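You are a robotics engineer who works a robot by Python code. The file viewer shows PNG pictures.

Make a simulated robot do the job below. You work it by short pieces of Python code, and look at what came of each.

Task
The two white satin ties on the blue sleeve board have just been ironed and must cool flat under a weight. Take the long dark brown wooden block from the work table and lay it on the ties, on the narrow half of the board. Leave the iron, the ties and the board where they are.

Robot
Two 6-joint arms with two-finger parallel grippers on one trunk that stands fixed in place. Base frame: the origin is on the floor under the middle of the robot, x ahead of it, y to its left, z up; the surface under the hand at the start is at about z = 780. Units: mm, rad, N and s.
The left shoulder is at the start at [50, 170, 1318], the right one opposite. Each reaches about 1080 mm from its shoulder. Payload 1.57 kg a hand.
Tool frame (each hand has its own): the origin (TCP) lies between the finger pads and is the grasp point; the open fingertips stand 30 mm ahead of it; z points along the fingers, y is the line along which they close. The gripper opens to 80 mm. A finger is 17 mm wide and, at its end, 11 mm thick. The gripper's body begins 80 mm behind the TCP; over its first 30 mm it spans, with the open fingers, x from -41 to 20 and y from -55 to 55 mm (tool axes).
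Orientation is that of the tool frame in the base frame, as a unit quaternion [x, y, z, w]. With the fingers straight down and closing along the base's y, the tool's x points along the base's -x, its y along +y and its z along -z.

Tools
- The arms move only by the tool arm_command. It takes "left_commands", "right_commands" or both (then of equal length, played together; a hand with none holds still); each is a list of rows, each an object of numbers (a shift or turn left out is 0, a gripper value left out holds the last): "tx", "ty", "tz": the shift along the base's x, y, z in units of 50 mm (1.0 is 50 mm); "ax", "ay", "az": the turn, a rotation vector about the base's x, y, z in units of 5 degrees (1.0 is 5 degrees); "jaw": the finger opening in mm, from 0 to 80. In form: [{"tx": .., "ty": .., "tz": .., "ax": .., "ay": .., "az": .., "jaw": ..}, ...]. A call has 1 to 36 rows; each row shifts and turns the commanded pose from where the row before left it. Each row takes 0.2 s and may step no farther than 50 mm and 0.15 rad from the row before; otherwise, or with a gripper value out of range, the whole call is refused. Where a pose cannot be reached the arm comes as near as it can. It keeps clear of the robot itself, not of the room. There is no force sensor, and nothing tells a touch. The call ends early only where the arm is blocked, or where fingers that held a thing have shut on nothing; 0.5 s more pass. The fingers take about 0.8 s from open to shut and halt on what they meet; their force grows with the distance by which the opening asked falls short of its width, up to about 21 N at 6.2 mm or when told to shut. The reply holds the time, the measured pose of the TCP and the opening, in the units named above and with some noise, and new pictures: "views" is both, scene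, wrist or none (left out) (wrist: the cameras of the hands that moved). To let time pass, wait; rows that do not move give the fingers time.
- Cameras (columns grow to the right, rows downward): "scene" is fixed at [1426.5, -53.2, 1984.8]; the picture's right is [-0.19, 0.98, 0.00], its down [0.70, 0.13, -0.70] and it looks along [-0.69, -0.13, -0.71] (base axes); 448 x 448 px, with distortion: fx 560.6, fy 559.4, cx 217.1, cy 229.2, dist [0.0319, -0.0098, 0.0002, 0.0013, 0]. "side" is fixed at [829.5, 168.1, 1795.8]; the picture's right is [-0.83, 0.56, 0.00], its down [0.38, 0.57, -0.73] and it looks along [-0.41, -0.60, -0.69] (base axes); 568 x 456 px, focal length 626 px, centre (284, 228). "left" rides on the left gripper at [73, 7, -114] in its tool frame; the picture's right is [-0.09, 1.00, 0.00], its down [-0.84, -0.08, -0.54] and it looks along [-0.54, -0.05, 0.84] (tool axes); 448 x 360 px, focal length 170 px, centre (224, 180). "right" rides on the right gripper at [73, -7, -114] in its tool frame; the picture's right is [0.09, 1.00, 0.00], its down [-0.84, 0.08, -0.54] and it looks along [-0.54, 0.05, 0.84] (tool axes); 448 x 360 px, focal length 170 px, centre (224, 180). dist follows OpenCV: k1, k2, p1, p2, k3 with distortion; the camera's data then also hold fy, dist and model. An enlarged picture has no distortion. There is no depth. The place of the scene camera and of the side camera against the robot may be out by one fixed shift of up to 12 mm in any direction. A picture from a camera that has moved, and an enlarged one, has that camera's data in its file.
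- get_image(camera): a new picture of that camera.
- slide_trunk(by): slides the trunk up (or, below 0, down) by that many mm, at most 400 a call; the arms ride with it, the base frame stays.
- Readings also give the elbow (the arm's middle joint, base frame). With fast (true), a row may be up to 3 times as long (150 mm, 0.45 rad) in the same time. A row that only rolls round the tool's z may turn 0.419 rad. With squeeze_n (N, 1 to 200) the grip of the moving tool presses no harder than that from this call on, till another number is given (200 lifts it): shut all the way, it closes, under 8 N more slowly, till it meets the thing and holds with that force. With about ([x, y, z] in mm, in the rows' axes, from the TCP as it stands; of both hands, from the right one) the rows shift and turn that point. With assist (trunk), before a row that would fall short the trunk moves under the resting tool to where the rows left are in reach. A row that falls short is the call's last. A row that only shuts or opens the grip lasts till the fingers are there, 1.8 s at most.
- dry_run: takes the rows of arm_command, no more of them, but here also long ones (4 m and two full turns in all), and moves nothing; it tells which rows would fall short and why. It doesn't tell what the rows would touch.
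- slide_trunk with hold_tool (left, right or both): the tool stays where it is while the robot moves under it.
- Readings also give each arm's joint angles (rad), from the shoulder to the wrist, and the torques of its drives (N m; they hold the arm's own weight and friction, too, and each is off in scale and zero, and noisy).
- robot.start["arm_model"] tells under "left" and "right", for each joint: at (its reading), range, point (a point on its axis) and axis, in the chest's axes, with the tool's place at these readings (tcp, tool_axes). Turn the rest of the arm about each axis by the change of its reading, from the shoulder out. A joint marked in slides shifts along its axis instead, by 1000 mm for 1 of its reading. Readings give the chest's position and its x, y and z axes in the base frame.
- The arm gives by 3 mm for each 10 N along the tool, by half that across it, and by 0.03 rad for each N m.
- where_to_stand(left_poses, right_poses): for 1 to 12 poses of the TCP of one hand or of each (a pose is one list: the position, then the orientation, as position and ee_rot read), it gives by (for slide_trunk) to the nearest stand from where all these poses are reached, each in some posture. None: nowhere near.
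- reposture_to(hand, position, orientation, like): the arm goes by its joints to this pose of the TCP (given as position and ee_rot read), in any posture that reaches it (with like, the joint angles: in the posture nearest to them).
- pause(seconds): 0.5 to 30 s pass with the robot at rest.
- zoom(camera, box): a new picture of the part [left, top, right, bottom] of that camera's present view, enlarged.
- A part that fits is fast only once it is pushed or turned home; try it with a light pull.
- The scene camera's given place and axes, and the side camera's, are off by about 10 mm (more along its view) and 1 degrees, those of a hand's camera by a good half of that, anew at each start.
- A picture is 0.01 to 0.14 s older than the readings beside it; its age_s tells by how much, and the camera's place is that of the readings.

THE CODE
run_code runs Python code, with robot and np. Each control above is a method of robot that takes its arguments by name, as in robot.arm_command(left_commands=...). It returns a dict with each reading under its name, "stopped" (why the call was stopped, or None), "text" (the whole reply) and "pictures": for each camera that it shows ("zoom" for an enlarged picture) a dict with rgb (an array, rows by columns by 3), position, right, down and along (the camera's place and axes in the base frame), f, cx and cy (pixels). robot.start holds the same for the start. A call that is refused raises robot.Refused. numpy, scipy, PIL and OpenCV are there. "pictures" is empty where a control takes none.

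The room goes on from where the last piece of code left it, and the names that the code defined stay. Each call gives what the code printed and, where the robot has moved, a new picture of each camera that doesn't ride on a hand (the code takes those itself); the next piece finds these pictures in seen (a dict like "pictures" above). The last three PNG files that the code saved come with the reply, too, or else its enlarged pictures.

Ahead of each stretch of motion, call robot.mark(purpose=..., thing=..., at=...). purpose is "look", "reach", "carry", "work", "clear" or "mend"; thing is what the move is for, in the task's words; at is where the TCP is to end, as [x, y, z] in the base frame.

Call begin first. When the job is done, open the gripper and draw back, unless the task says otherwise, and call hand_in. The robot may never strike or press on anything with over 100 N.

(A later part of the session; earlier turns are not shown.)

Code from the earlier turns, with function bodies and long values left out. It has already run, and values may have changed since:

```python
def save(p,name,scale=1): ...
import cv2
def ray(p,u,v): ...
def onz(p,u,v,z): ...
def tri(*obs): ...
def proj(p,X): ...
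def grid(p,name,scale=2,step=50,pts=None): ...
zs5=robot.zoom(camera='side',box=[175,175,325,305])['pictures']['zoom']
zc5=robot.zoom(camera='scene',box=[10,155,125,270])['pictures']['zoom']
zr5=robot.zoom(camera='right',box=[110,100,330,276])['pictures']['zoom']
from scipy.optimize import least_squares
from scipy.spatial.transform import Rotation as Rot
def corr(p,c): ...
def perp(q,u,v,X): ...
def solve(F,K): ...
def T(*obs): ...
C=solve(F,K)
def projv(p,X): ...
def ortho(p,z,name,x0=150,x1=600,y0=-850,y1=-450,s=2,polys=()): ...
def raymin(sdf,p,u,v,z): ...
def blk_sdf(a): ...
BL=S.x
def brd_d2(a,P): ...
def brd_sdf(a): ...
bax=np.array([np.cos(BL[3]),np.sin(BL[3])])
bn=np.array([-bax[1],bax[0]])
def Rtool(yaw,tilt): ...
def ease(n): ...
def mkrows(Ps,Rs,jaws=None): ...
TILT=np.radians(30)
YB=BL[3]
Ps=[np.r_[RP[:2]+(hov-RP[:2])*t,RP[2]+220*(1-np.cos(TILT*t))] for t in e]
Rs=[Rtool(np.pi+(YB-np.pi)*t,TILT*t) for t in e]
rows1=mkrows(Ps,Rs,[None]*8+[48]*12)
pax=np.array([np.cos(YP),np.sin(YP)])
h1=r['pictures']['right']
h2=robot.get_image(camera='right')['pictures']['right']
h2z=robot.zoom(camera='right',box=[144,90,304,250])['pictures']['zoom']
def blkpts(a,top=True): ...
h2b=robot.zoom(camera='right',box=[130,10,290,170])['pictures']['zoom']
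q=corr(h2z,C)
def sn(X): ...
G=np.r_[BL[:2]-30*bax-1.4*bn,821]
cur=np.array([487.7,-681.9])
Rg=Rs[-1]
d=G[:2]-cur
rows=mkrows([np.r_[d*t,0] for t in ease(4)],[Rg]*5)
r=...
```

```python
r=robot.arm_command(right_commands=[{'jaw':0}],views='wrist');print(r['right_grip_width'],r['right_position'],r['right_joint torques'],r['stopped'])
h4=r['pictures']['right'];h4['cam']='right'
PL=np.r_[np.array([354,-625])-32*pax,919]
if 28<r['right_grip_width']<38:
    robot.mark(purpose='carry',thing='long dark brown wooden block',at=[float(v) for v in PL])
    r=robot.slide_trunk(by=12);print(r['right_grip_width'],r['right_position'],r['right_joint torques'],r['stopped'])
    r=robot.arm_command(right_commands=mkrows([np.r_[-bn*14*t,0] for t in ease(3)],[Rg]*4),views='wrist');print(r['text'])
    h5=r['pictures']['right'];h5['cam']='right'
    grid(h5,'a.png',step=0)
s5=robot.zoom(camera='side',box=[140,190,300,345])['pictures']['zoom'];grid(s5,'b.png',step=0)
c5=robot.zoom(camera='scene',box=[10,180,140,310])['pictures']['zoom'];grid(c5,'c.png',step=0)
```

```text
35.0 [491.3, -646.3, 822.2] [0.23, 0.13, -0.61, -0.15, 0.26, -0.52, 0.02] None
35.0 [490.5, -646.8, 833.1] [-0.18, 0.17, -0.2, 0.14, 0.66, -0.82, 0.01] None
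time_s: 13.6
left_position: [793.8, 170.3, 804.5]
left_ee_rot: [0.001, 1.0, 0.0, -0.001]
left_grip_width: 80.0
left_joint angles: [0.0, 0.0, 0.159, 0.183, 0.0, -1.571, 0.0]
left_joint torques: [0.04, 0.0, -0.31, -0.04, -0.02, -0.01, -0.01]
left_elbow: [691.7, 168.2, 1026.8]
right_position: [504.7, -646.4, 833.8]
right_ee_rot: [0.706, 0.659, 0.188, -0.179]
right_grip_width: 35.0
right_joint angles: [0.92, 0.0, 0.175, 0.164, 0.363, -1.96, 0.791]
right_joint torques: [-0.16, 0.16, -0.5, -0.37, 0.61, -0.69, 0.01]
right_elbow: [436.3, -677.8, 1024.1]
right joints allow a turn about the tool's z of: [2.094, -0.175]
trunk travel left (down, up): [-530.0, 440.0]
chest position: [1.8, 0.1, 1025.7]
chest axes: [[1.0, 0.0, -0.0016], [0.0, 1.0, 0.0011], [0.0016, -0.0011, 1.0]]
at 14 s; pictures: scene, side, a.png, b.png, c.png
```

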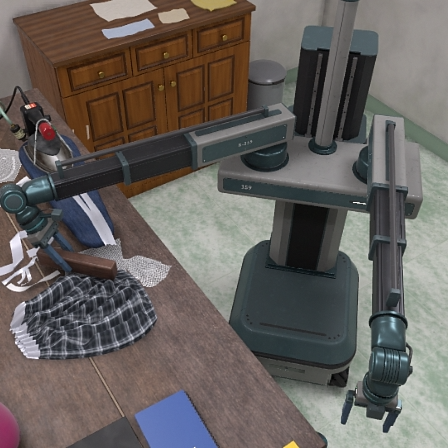

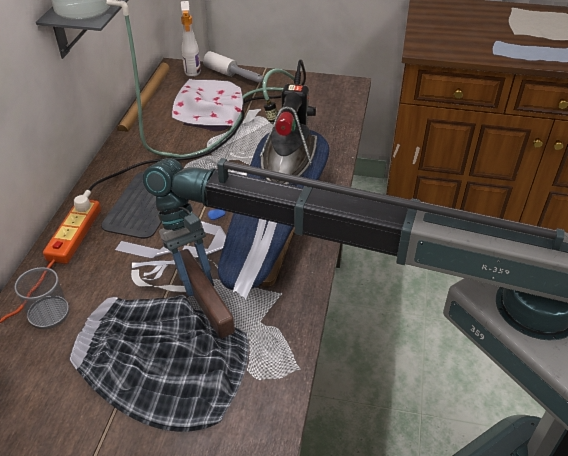

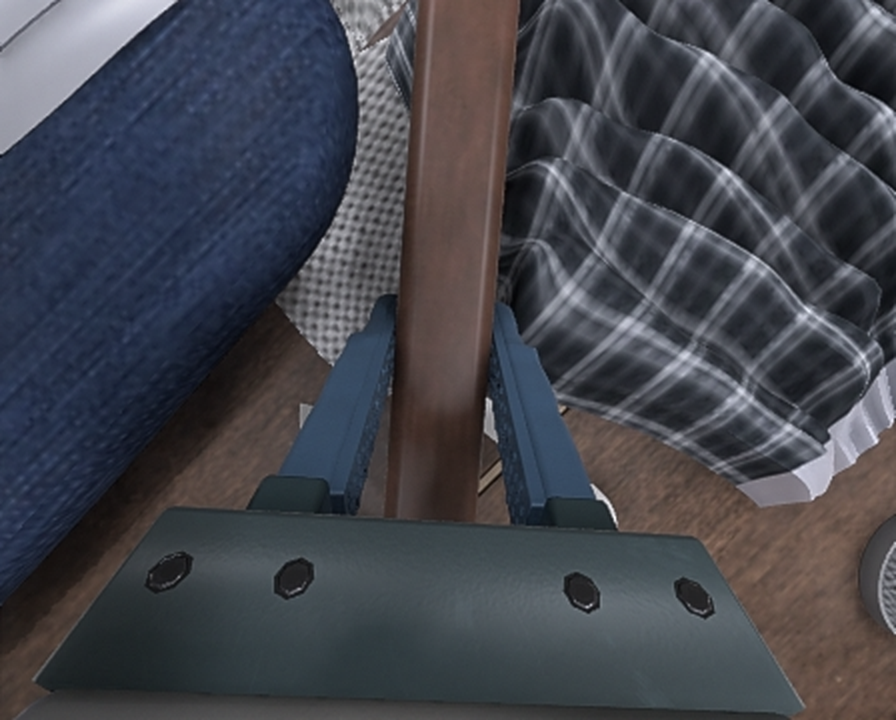

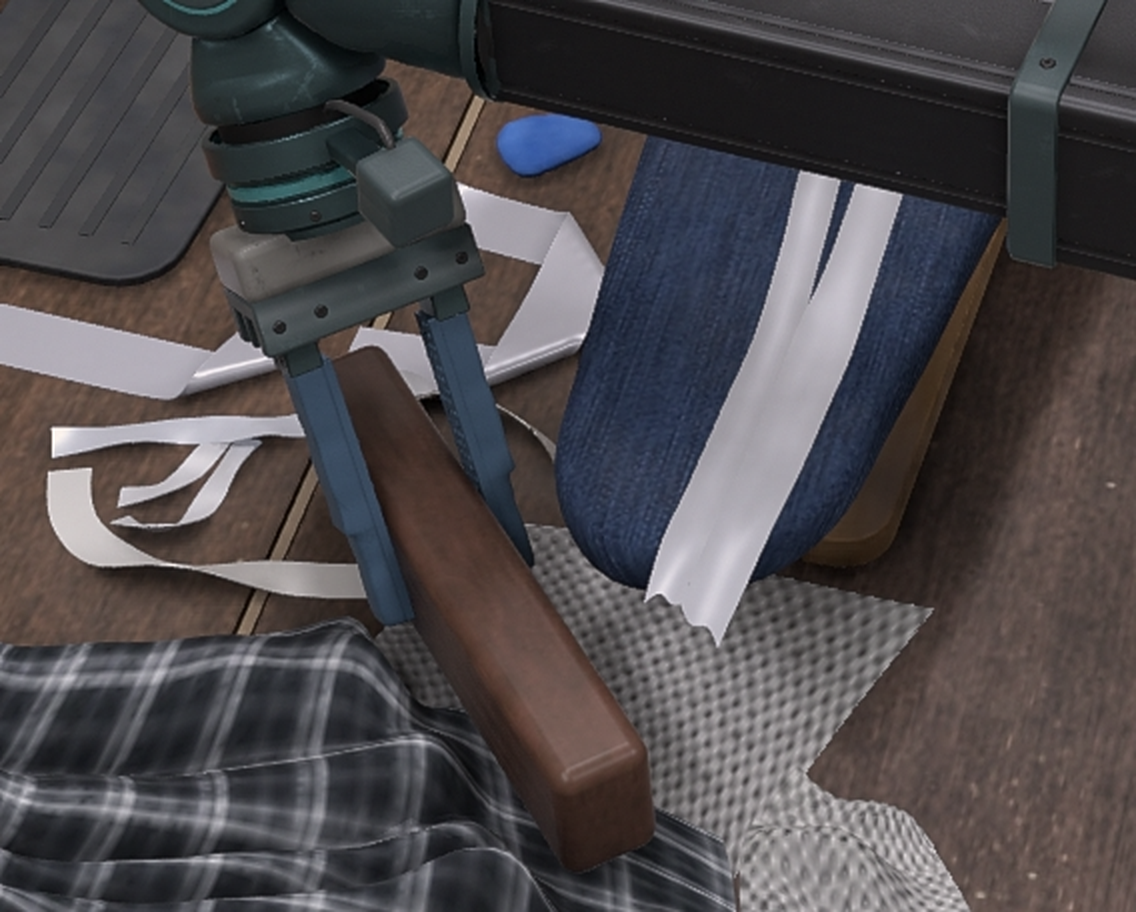

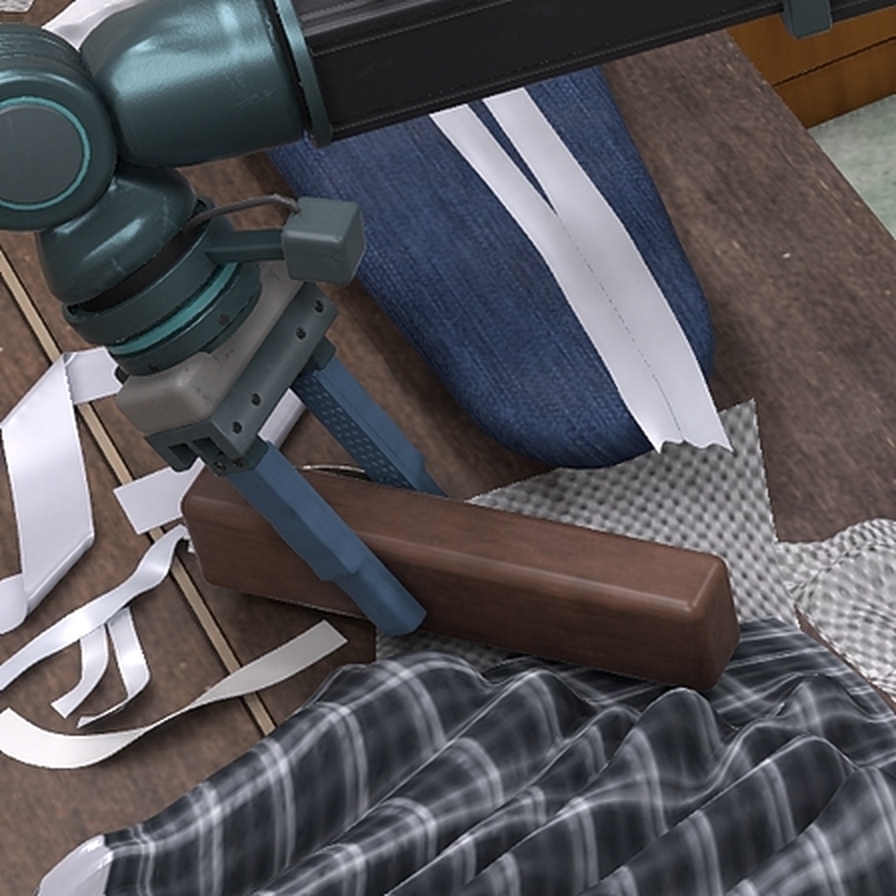

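```python
robot.mark(purpose='carry',thing='long dark brown wooden block',at=[float(v) for v in PL])
r=robot.slide_trunk(by=113);print(r['text'])
s6=robot.zoom(camera='side',box=[125,205,260,313])['pictures']['zoom'];s6['cam']='side'
c6=robot.zoom(camera='scene',box=[15,195,115,295])['pictures']['zoom'];c6['cam']='scene'
h6=robot.get_image(camera='right')['pictures']['right'];h6['cam']='right'
B2=BL.copy();B2[:3]+=np.r_[-bn*14.7,125]
grid(corr(s6,C),'a.png',step=0,pts=blkpts(B2));grid(corr(c6,C),'b.png',step=0,pts=blkpts(B2));grid(corr(h6,C),'c.png',step=0,pts=blkpts(B2))
```

```text
time_s: 15.4
left_position: [792.7, 168.1, 916.6]
left_ee_rot: [0.001, 1.0, 0.0, -0.001]
left_grip_width: 80.0
left_joint angles: [0.0, 0.0, 0.159, 0.183, 0.0, -1.571, 0.0]
left_joint torques: [-0.22, -0.03, -0.43, 0.19, -0.03, -0.02, -0.01]
left_elbow: [692.4, 168.2, 1140.4]
right_position: [505.9, -648.3, 945.7]
right_ee_rot: [0.705, 0.659, 0.19, -0.178]
right_grip_width: 35.0
right_joint angles: [0.92, 0.0, 0.175, 0.164, 0.365, -1.958, 0.789]
right_joint torques: [0.42, 0.16, -0.12, 0.07, 0.72, -0.85, 0.01]
right_elbow: [433.6, -679.5, 1138.4]
trunk travel left (down, up): [-643.0, 327.0]
chest position: [2.0, -1.3, 1138.7]
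chest axes: [[1.0, 0.0, -0.0017], [0.0, 1.0, 0.0012], [0.0017, -0.0012, 1.0]]
at 15 s; pictures: scene, side, a.png, b.png, c.png
```

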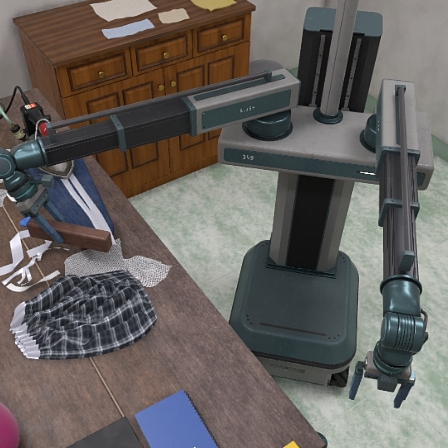

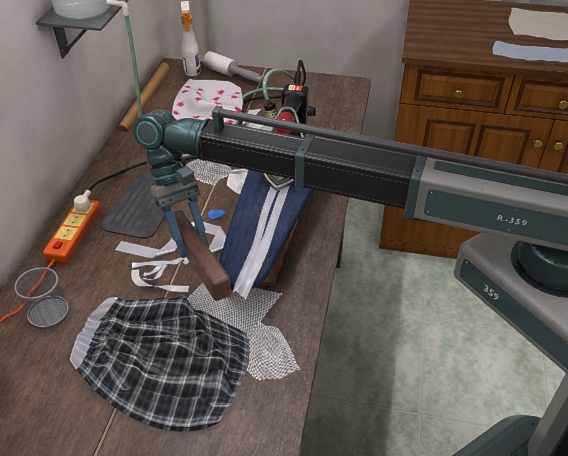

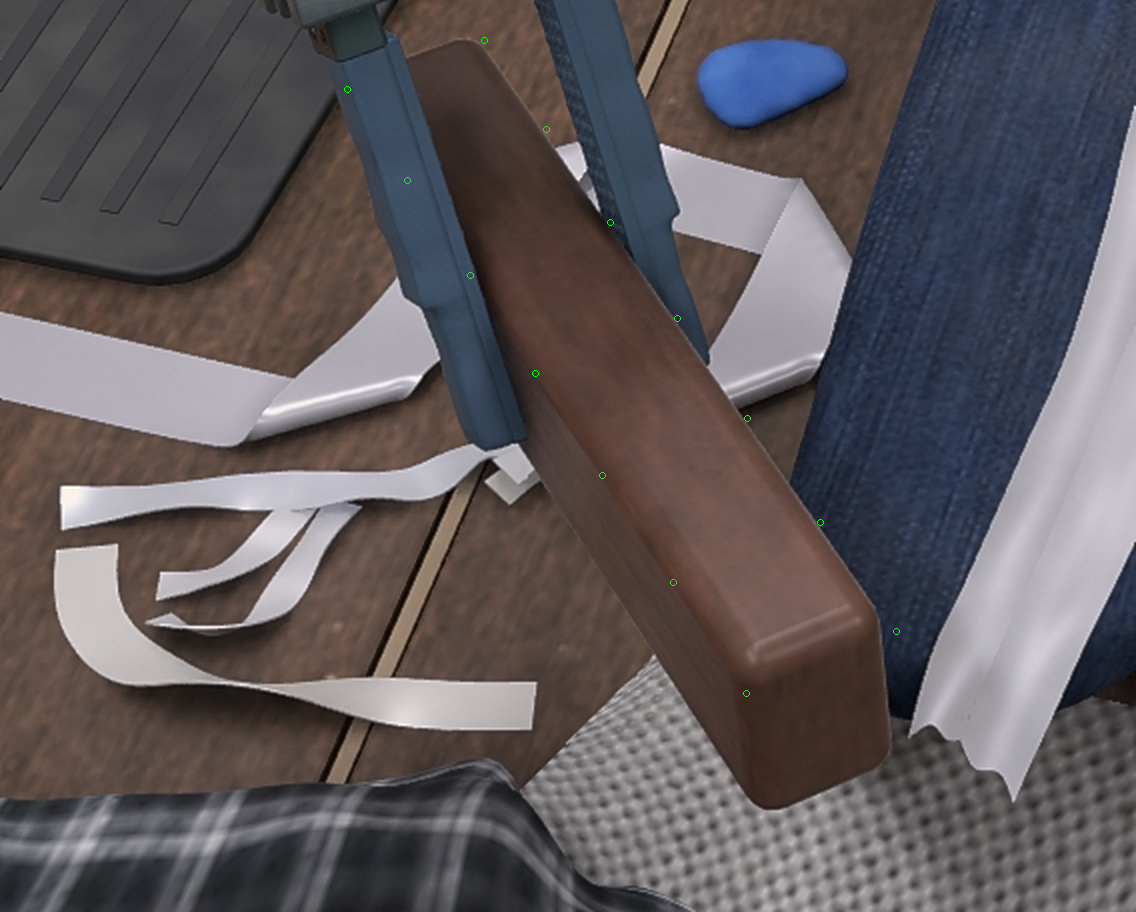

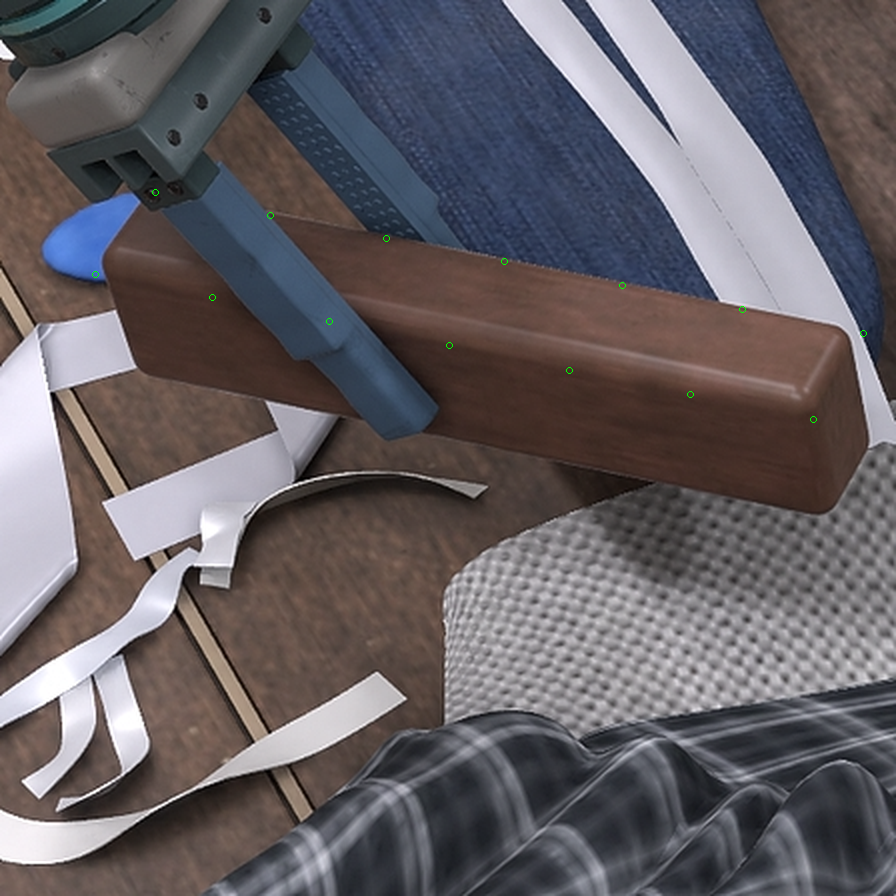

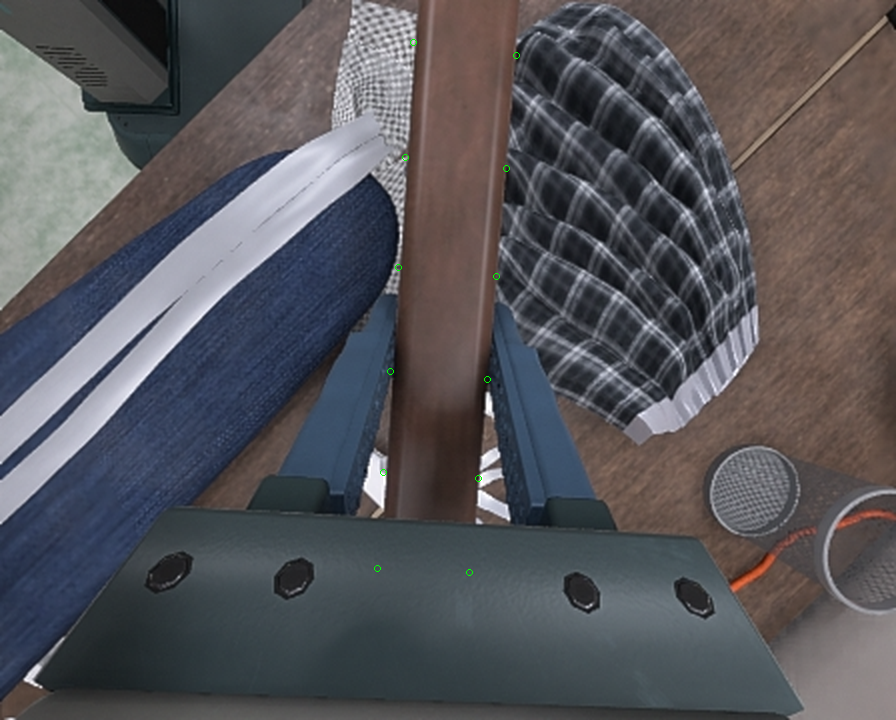

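```python
bs6=[(s6,u/2,v/2) for u,v in [(420,53),(462,40),(484,53),(555,150),(630,258),(720,388),(795,494),(868,597),(880,630),(886,700),(890,745),(878,768),(830,791),(772,809),(750,797),(700,723),(656,657),(590,559),(540,484)]]+\
   [(c6,u/2,v/2) for u,v in [(103,262),(122,226),(300,218),(470,250),(600,277),(720,301),(832,323),(849,338),(859,390),(867,438),(850,478),(833,507),(810,513),(700,490),(560,460),(450,437),(330,412),(230,392),(148,374),(134,362),(118,314)]]
S=least_squares(lambda a:[raymin(blk_sdf(np.r_[a,BL[5:]]),*o,930) for o in bs6],B2[:5],x_scale=[1,1,1,.01,.01])
B6=np.r_[S.x,BL[5:]];print(B6.round(2),np.degrees(B6[3:5]),np.abs(S.fun).max())
# tie edges across the line, per camera
pn=np.array([-pax[1],pax[0]]);c0=np.array([354,-625.])
def edges(p,s,z):
    n=np.arange(-40,40,.25);X=np.c_[c0+s*pax+n[:,None]*pn,np.full(len(n),z)]
    u,v=projv(corr(p,C),X);g=cv2.remap(p['rgb'],u[None]-.5,v[None]-.5,cv2.INTER_LINEAR)[0][:,0].astype(float)
    w=n[g>115];return (w.min(),w.max()) if len(w) else (np.nan,np.nan)
for s in range(-140,141,20):
    print(s,[tuple(float(a) for a in edges(p,s,879.5)) for p in (zs5,zc5,zr5,h1,h2,h6)])
```

```text
[ 5.0867e+02 -6.1840e+02  9.3228e+02  1.5000e+00 -2.0000e-02  2.2552e+02
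  3.5380e+01  5.3810e+01  8.2000e+00] [86.03965701 -1.35176864] 0.9789053077514556
-140 [(-26.25, 15.5), (-27.25, 14.75), (-26.75, 15.75), (-26.0, 16.75), (-26.0, -9.0), (-26.25, -16.5)]
-120 [(-26.5, 15.5), (-27.0, 15.0), (-26.5, 15.75), (-26.25, 16.5), (-26.25, 15.75), (-26.25, 2.5)]
-100 [(-26.25, 15.25), (-26.75, 14.75), (-26.75, 15.5), (-26.0, 16.75), (-25.75, 15.5), (-26.0, 15.5)]
-80 [(-25.75, 15.25), (-26.5, 15.0), (-26.0, 15.25), (-25.5, 16.75), (-25.5, 16.0), (-25.75, 15.75)]
-60 [(-24.5, 15.5), (-24.75, 15.0), (-24.75, 15.5), (-24.0, 16.75), (-24.25, 15.5), (-24.25, 15.5)]
-40 [(-23.0, 15.5), (-23.0, 15.5), (-23.5, 16.0), (-22.75, 16.75), (-22.25, 16.0), (-22.5, 16.0)]
-20 [(-21.0, 15.75), (-21.5, 15.75), (-21.5, 16.25), (-21.0, 17.25), (-20.75, 16.25), (-21.0, 16.0)]
0 [(-20.0, 16.25), (-20.25, 16.25), (-20.25, 16.5), (-19.5, 17.75), (-19.75, 16.75), (-20.0, 16.5)]
20 [(-19.0, 16.75), (-19.25, 16.5), (-19.5, 17.25), (-18.5, 18.25), (-18.5, 17.0), (-18.75, 17.0)]
40 [(-19.25, 16.25), (-19.5, 16.25), (-19.5, 39.75), (-19.25, 17.75), (-18.5, 17.0), (-18.75, 16.5)]
60 [(-20.5, 14.75), (-20.5, 14.75), (-21.0, 39.75), (-20.25, 35.25), (-19.75, 15.5), (-20.0, 15.25)]
80 [(-21.25, 13.75), (-21.25, 13.5), (-22.0, 39.75), (-21.0, 15.25), (-20.5, 14.5), (-20.75, 14.25)]
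100 [(-22.25, 11.75), (-22.0, 12.0), (-23.0, 39.75), (-21.75, 13.75), (-21.25, 35.5), (-21.5, 39.75)]
120 [(-24.0, 9.75), (-23.75, 9.25), (-24.25, 10.0), (-23.25, 11.5), (-23.0, 26.0), (-23.25, 28.75)]
140 [(-23.75, 8.25), (-24.0, 33.5), (-24.5, 19.25), (-35.5, 35.75), (-38.0, 36.0), (-40.0, 39.75)]
at 15 s; pictures: none, as the robot has not moved
```

```python
YP=np.radians(43.7);T2=TILT+B6[4]
cur=np.array([505.4,-647.6,946.2])
dy=YP-B6[3]
off=Rot.from_euler('z',dy).apply(np.r_[B6[:2]-cur[:2],0])[:2]
tgt=c0-3.4*pn
end=tgt-off
e=ease(12)
Ps2=[np.r_[cur[:2]+(end-cur[:2])*t,cur[2]+220*(np.cos(TILT)-np.cos(TILT+(T2-TILT)*t))] for t in e]
Rs2=[Rtool(YB+dy*t,TILT+(T2-TILT)*t) for t in e]
rows2=mkrows(Ps2,Rs2);print(Ps2[-1])
t=robot.dry_run(right_commands=rows2)['text'];print(t)
PL=np.r_[end,920.5]
if 'every row is in reach' in t:
    robot.mark(purpose='carry',thing='long dark brown wooden block',at=[float(v) for v in PL])
    r=robot.arm_command(right_commands=rows2,views='wrist');print(r['text'])
    h7=r['pictures']['right'];h7['cam']='right'
    s7=robot.zoom(camera='side',box=[180,175,330,305])['pictures']['zoom'];s7['cam']='side'
    c7=robot.zoom(camera='scene',box=[25,155,130,260])['pictures']['zoom'];c7['cam']='scene'
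    B7=np.r_[tgt,929,YP,0,BL[5:]]
    grid(corr(s7,C),'a.png',step=0,pts=blkpts(B7));grid(corr(c7,C),'b.png',step=0,pts=blkpts(B7));grid(corr(h7,C),'c.png',step=0,pts=blkpts(B7))
```

```text
[ 334.26304257 -646.84677097  943.65805406]
every row is in reach
time_s: 18.2
left_position: [792.6, 168.2, 917.0]
left_ee_rot: [0.001, 1.0, 0.0, -0.001]
left_grip_width: 80.0
left_joint angles: [0.0, 0.0, 0.159, 0.183, 0.0, -1.573, 0.0]
left_joint torques: [-0.04, -0.01, 0.01, -0.1, -0.01, -0.02, -0.01]
left_elbow: [692.3, 169.5, 1141.2]
right_position: [335.1, -648.0, 944.3]
right_ee_rot: [0.9, 0.359, 0.23, -0.095]
right_grip_width: 35.0
right_joint angles: [1.211, 0.0, 0.099, 0.089, 0.466, -1.765, 1.216]
right_joint torques: [0.25, 0.13, 0.05, 0.14, 0.85, -0.48, -0.02]
right_elbow: [223.5, -626.5, 1139.3]
right joints allow a turn about the tool's z of: [1.745, -4.189]
trunk travel left (down, up): [-643.0, 327.0]
chest position: [2.2, -1.8, 1137.6]
chest axes: [[1.0, 0.0, -0.0012], [0.0, 1.0, 0.001], [0.0012, -0.001, 1.0]]
at 18 s; pictures: scene, side, a.png, b.png, c.png
```

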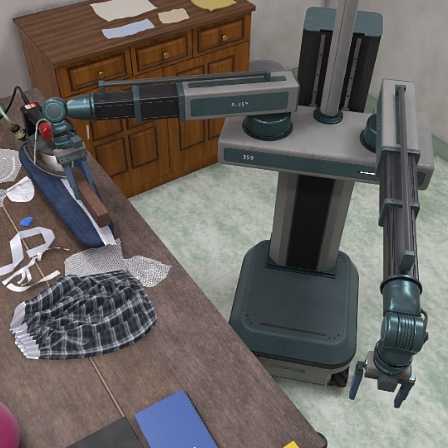

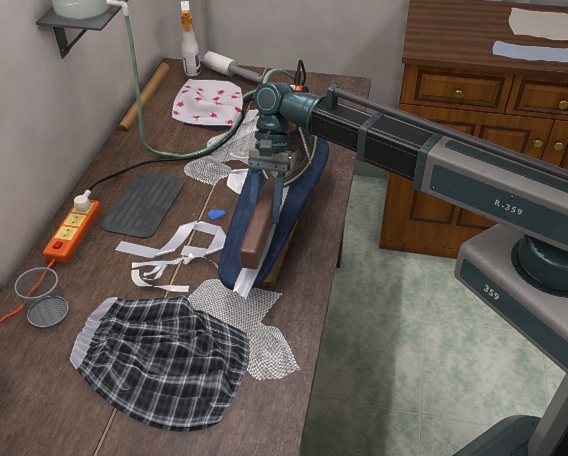

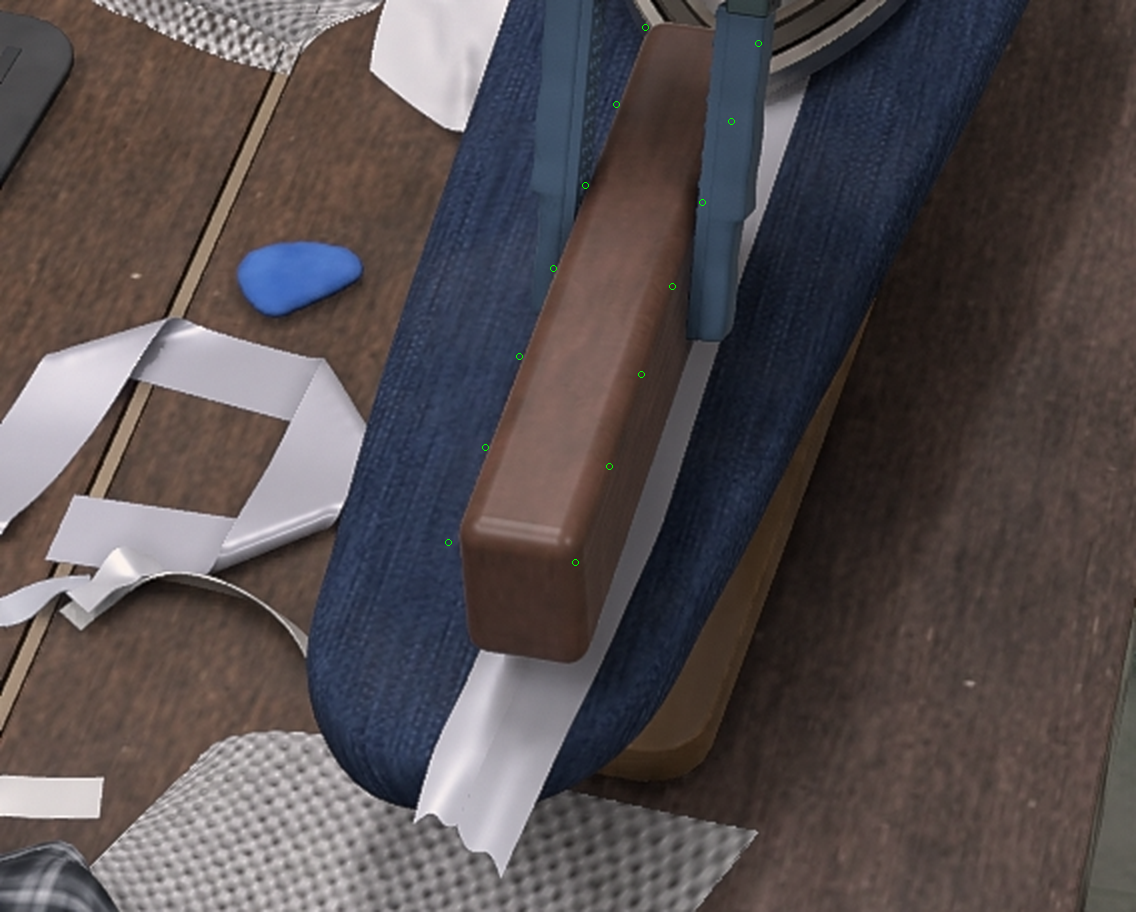

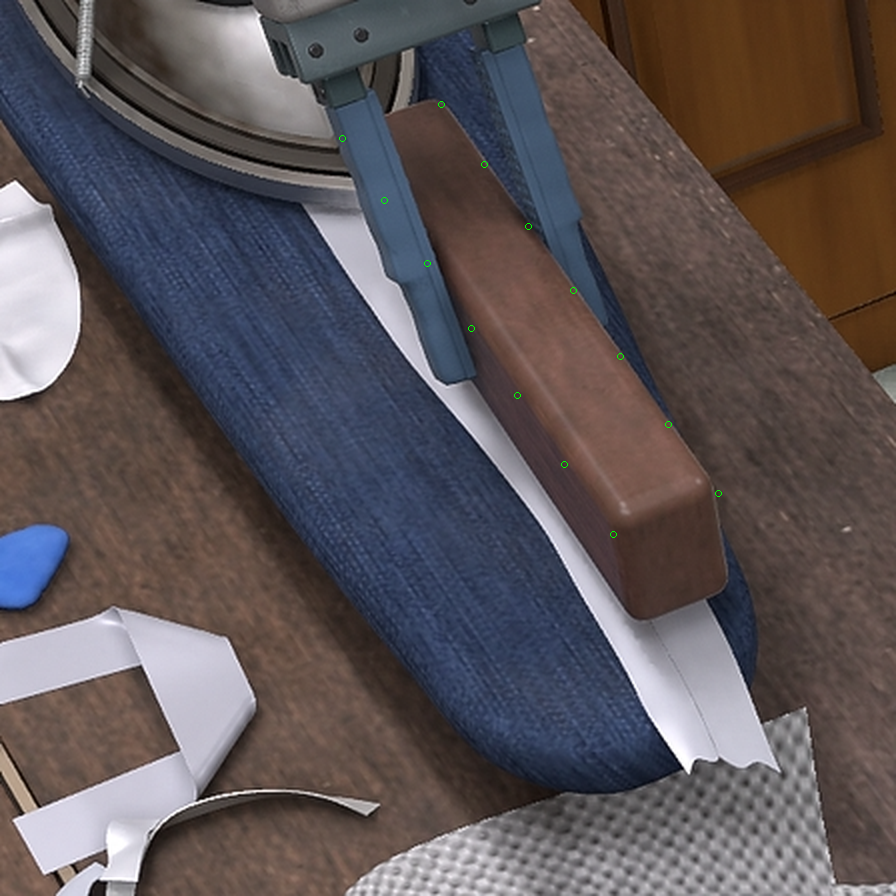

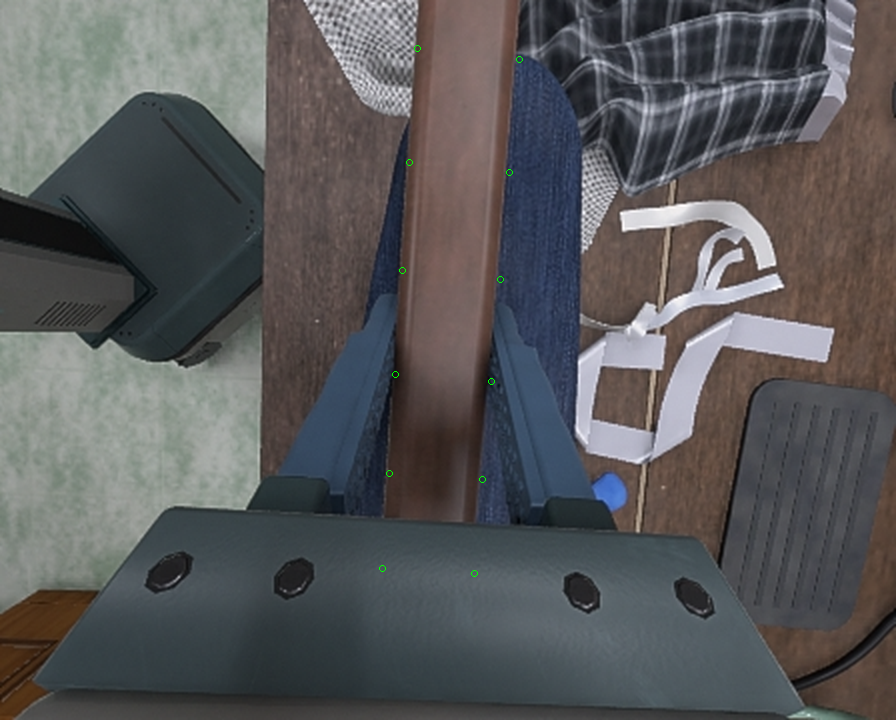

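```python
bs7=[(s7,u/2,v/2) for u,v in [(700,27),(662,24),(648,35),(618,110),(575,222),(530,338),(490,445),(463,517),(463,570),(468,630),(482,650),(530,658),(572,662),(590,648),(625,540),(660,430),(684,355)]]+\
   [(c7,u/2,v/2) for u,v in [(400,110),(432,99),(448,108),(490,172),(545,247),(607,335),(670,424),(708,478),(718,520),(727,578),(716,597),(680,609),(645,620),(626,610),(570,526),(520,450),(480,390)]]
S=least_squares(lambda a:[raymin(blk_sdf(np.r_[a,BL[5:]]),*o,930) for o in bs7],B7[:5]+[0,0,0,0,.001],x_scale=[1,1,1,.01,.01])
B7=np.r_[S.x,BL[5:]];print(B7.round(2),np.degrees(B7[3:5]),np.abs(S.fun).max(),(B7[:2]-c0)@pax,(B7[:2]-c0)@pn)
gap=B7[2]-B7[7]/2-879.5;print('gap',gap)
if 19<gap<27 and abs((B7[:2]-tgt)@pn)<3:
    robot.mark(purpose='carry',thing='long dark brown wooden block',at=[float(v) for v in PL])
    r=robot.slide_trunk(by=-float(gap+0.5));print(r['text'])
    s8=robot.zoom(camera='side',box=[180,175,330,305])['pictures']['zoom'];s8['cam']='side'
    c8=robot.zoom(camera='scene',box=[25,155,130,260])['pictures']['zoom'];c8['cam']='scene'
    B8=B7.copy();B8[2]-=gap
    grid(corr(s8,C),'a.png',step=0,pts=blkpts(B8));grid(corr(c8,C),'b.png',step=0,pts=blkpts(B8))
```

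```text
[ 3.5541e+02 -6.2701e+02  9.2841e+02  7.6000e-01  0.0000e+00  2.2552e+02
  3.5380e+01  5.3810e+01  8.2000e+00] [43.73283611  0.16134826] 1.3327733166566675 -0.3605111653795307 -2.427177306156695
gap 22.007996456120168
time_s: 19.2
left_position: [793.5, 169.0, 895.0]
left_ee_rot: [0.001, 1.0, 0.0, -0.001]
left_grip_width: 80.0
left_joint angles: [0.0, 0.0, 0.159, 0.183, 0.0, -1.573, 0.0]
left_joint torques: [0.06, -0.03, 0.03, 0.07, -0.02, 0.0, -0.01]
left_elbow: [691.2, 170.3, 1118.1]
right_position: [333.7, -646.4, 921.9]
right_ee_rot: [0.899, 0.36, 0.231, -0.093]
right_grip_width: 35.0
right_joint angles: [1.211, 0.0, 0.098, 0.089, 0.469, -1.761, 1.213]
right_joint torques: [-0.24, 0.13, -0.2, -0.15, 0.62, -0.23, -0.01]
right_elbow: [221.7, -624.9, 1116.9]
trunk travel left (down, up): [-621.0, 349.0]
chest position: [1.3, -0.5, 1116.6]
chest axes: [[1.0, 0.0, -0.0011], [0.0, 1.0, 0.0009], [0.0011, -0.0009, 1.0]]
at 19 s; pictures: scene, side, a.png, b.png
```

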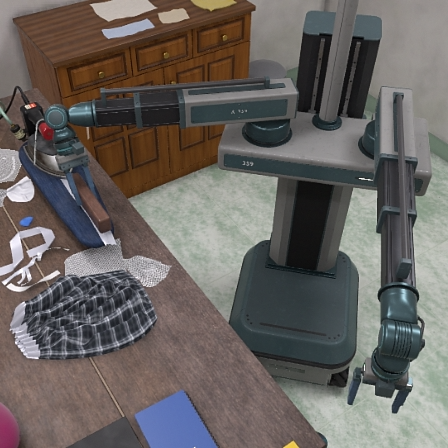

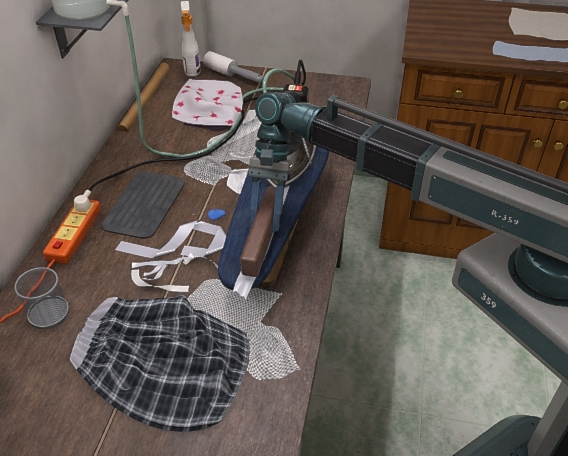

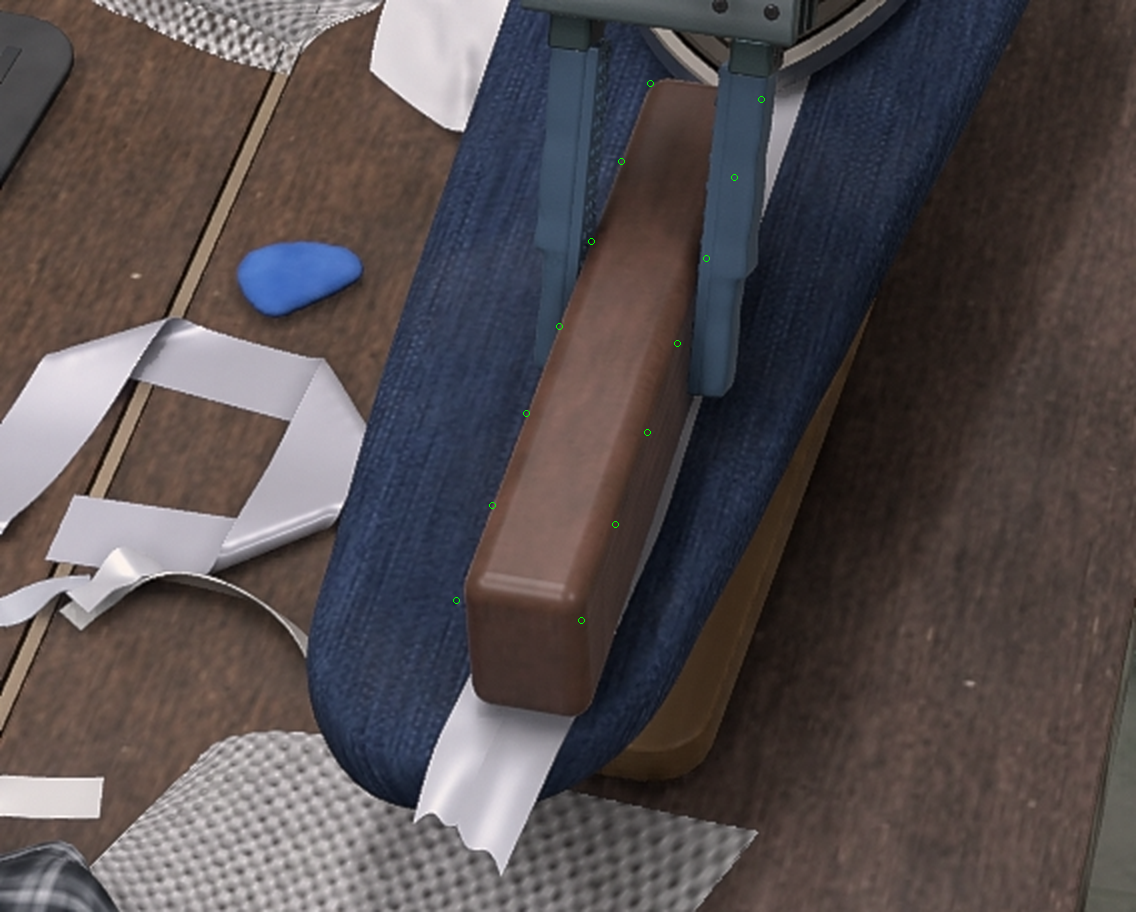

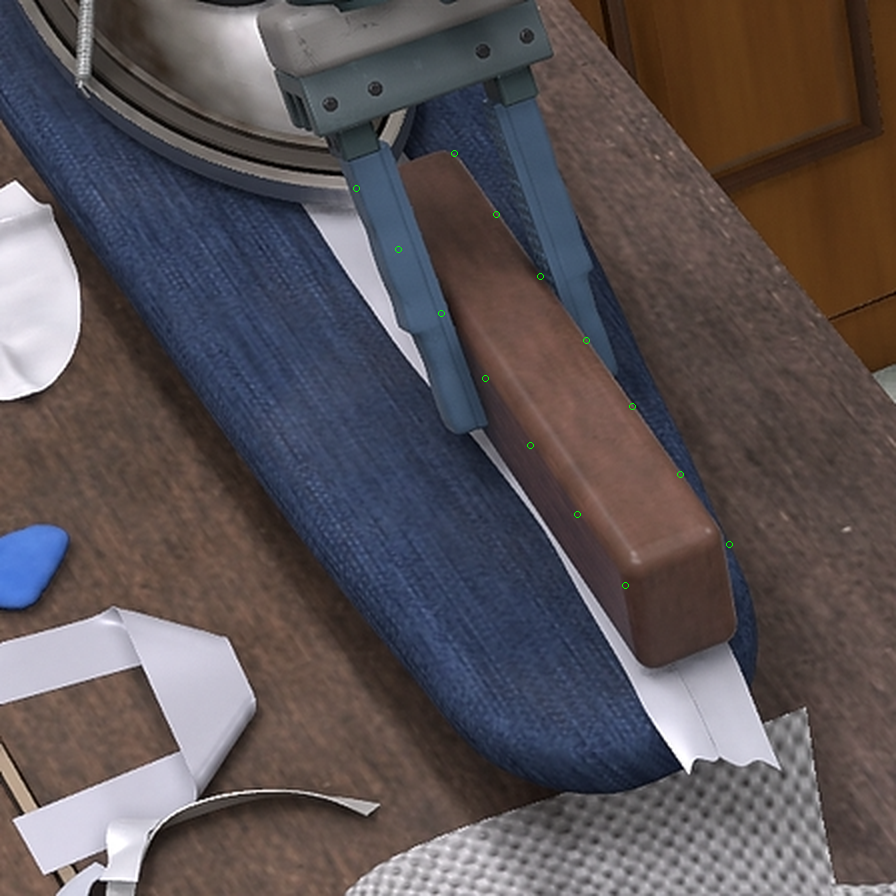

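```python
robot.mark(purpose='clear',thing='long dark brown wooden block',at=[float(PL[0]),float(PL[1]),1072.])
r=robot.arm_command(right_commands=[{'jaw':80}]);print(r['right_grip_width'],r['stopped'])
if r['right_grip_width']>60:
    r=robot.slide_trunk(by=150);print(r['text'])
s9=robot.zoom(camera='side',box=[180,80,380,310])['pictures']['zoom'];s9['cam']='side'
c9=robot.zoom(camera='scene',box=[25,155,130,260])['pictures']['zoom'];c9['cam']='scene'
h9=robot.get_image(camera='right')['pictures']['right'];h9['cam']='right'
old=[[243.2,-742.8,891.7],[188.8,-798.8,996.9],[480.4,-536.3,877.1],[468.5,-511.3,871.1]]
grid(corr(s9,C),'a.png',step=0,pts=old);grid(corr(c9,C),'b.png',step=0,pts=old);grid(corr(h9,C),'c.png',step=0,pts=old)
```

```text
79.7 None
time_s: 22.4
left_position: [794.6, 169.0, 1044.2]
left_ee_rot: [0.001, 1.0, 0.0, -0.001]
left_grip_width: 80.0
left_joint angles: [0.0, 0.0, 0.159, 0.183, 0.0, -1.573, 0.0]
left_joint torques: [0.45, 0.0, -0.12, 0.0, -0.03, -0.05, -0.05]
left_elbow: [691.1, 169.1, 1267.2]
right_position: [334.1, -647.1, 1071.8]
right_ee_rot: [0.899, 0.36, 0.231, -0.094]
right_grip_width: 79.7
right_joint angles: [1.213, 0.0, 0.098, 0.089, 0.469, -1.763, 1.213]
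right_joint torques: [0.49, 0.09, 0.1, 0.29, 0.51, -0.22, 0.01]
right_elbow: [219.7, -625.9, 1267.7]
trunk travel left (down, up): [-771.0, 199.0]
chest position: [1.3, -1.2, 1264.6]
chest axes: [[1.0, 0.0, -0.0011], [0.0, 1.0, 0.0009], [0.0011, -0.0009, 1.0]]
at 22 s; pictures: scene, side, a.png, b.png, c.png
```

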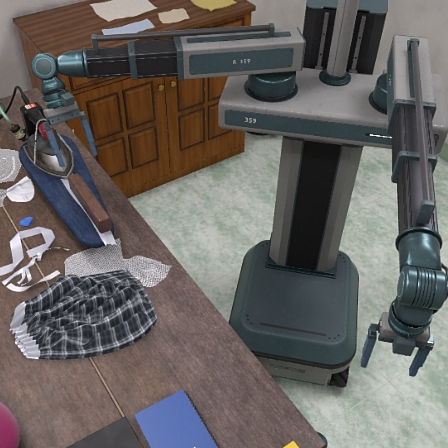

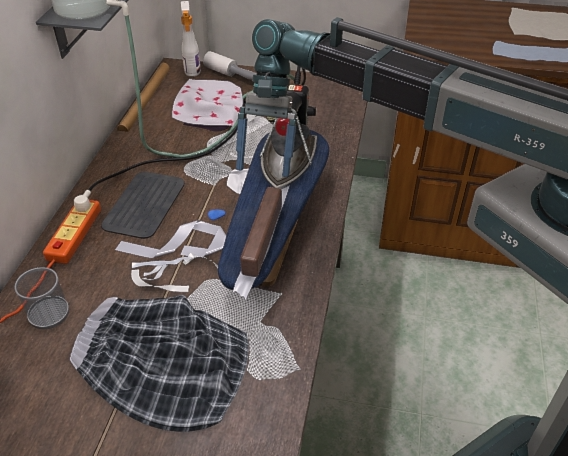

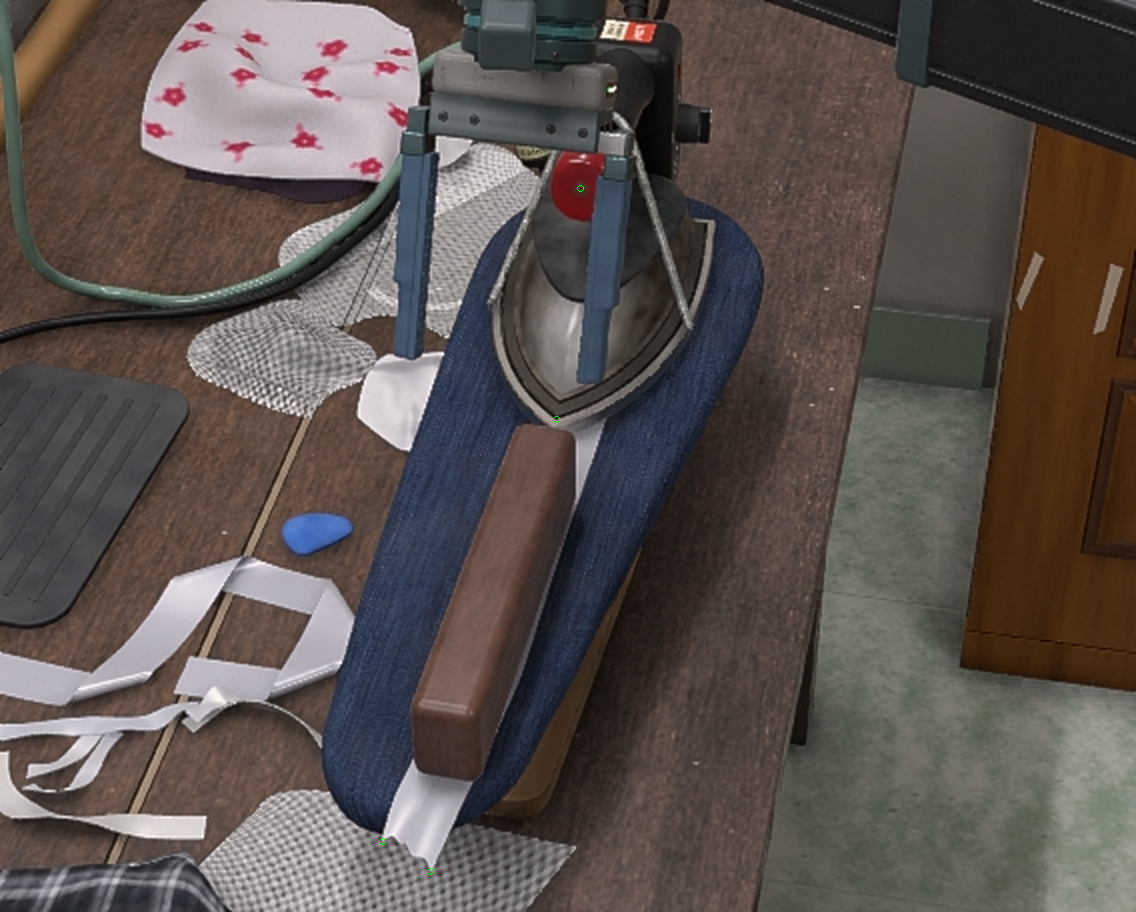

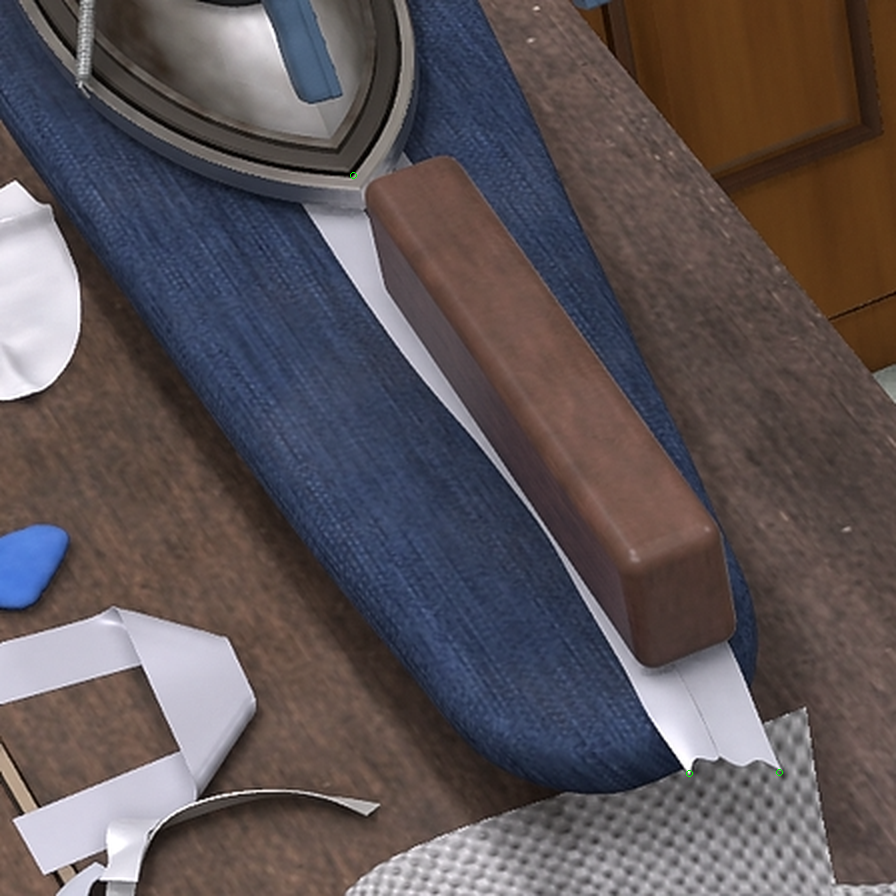

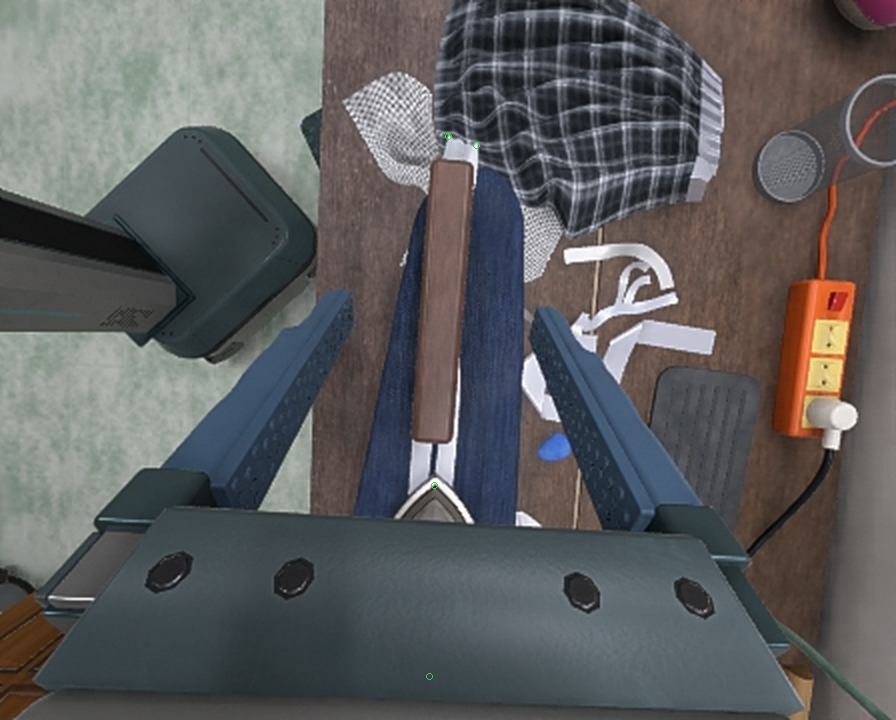

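Request:
hand_in()

```text
Handed in.
```

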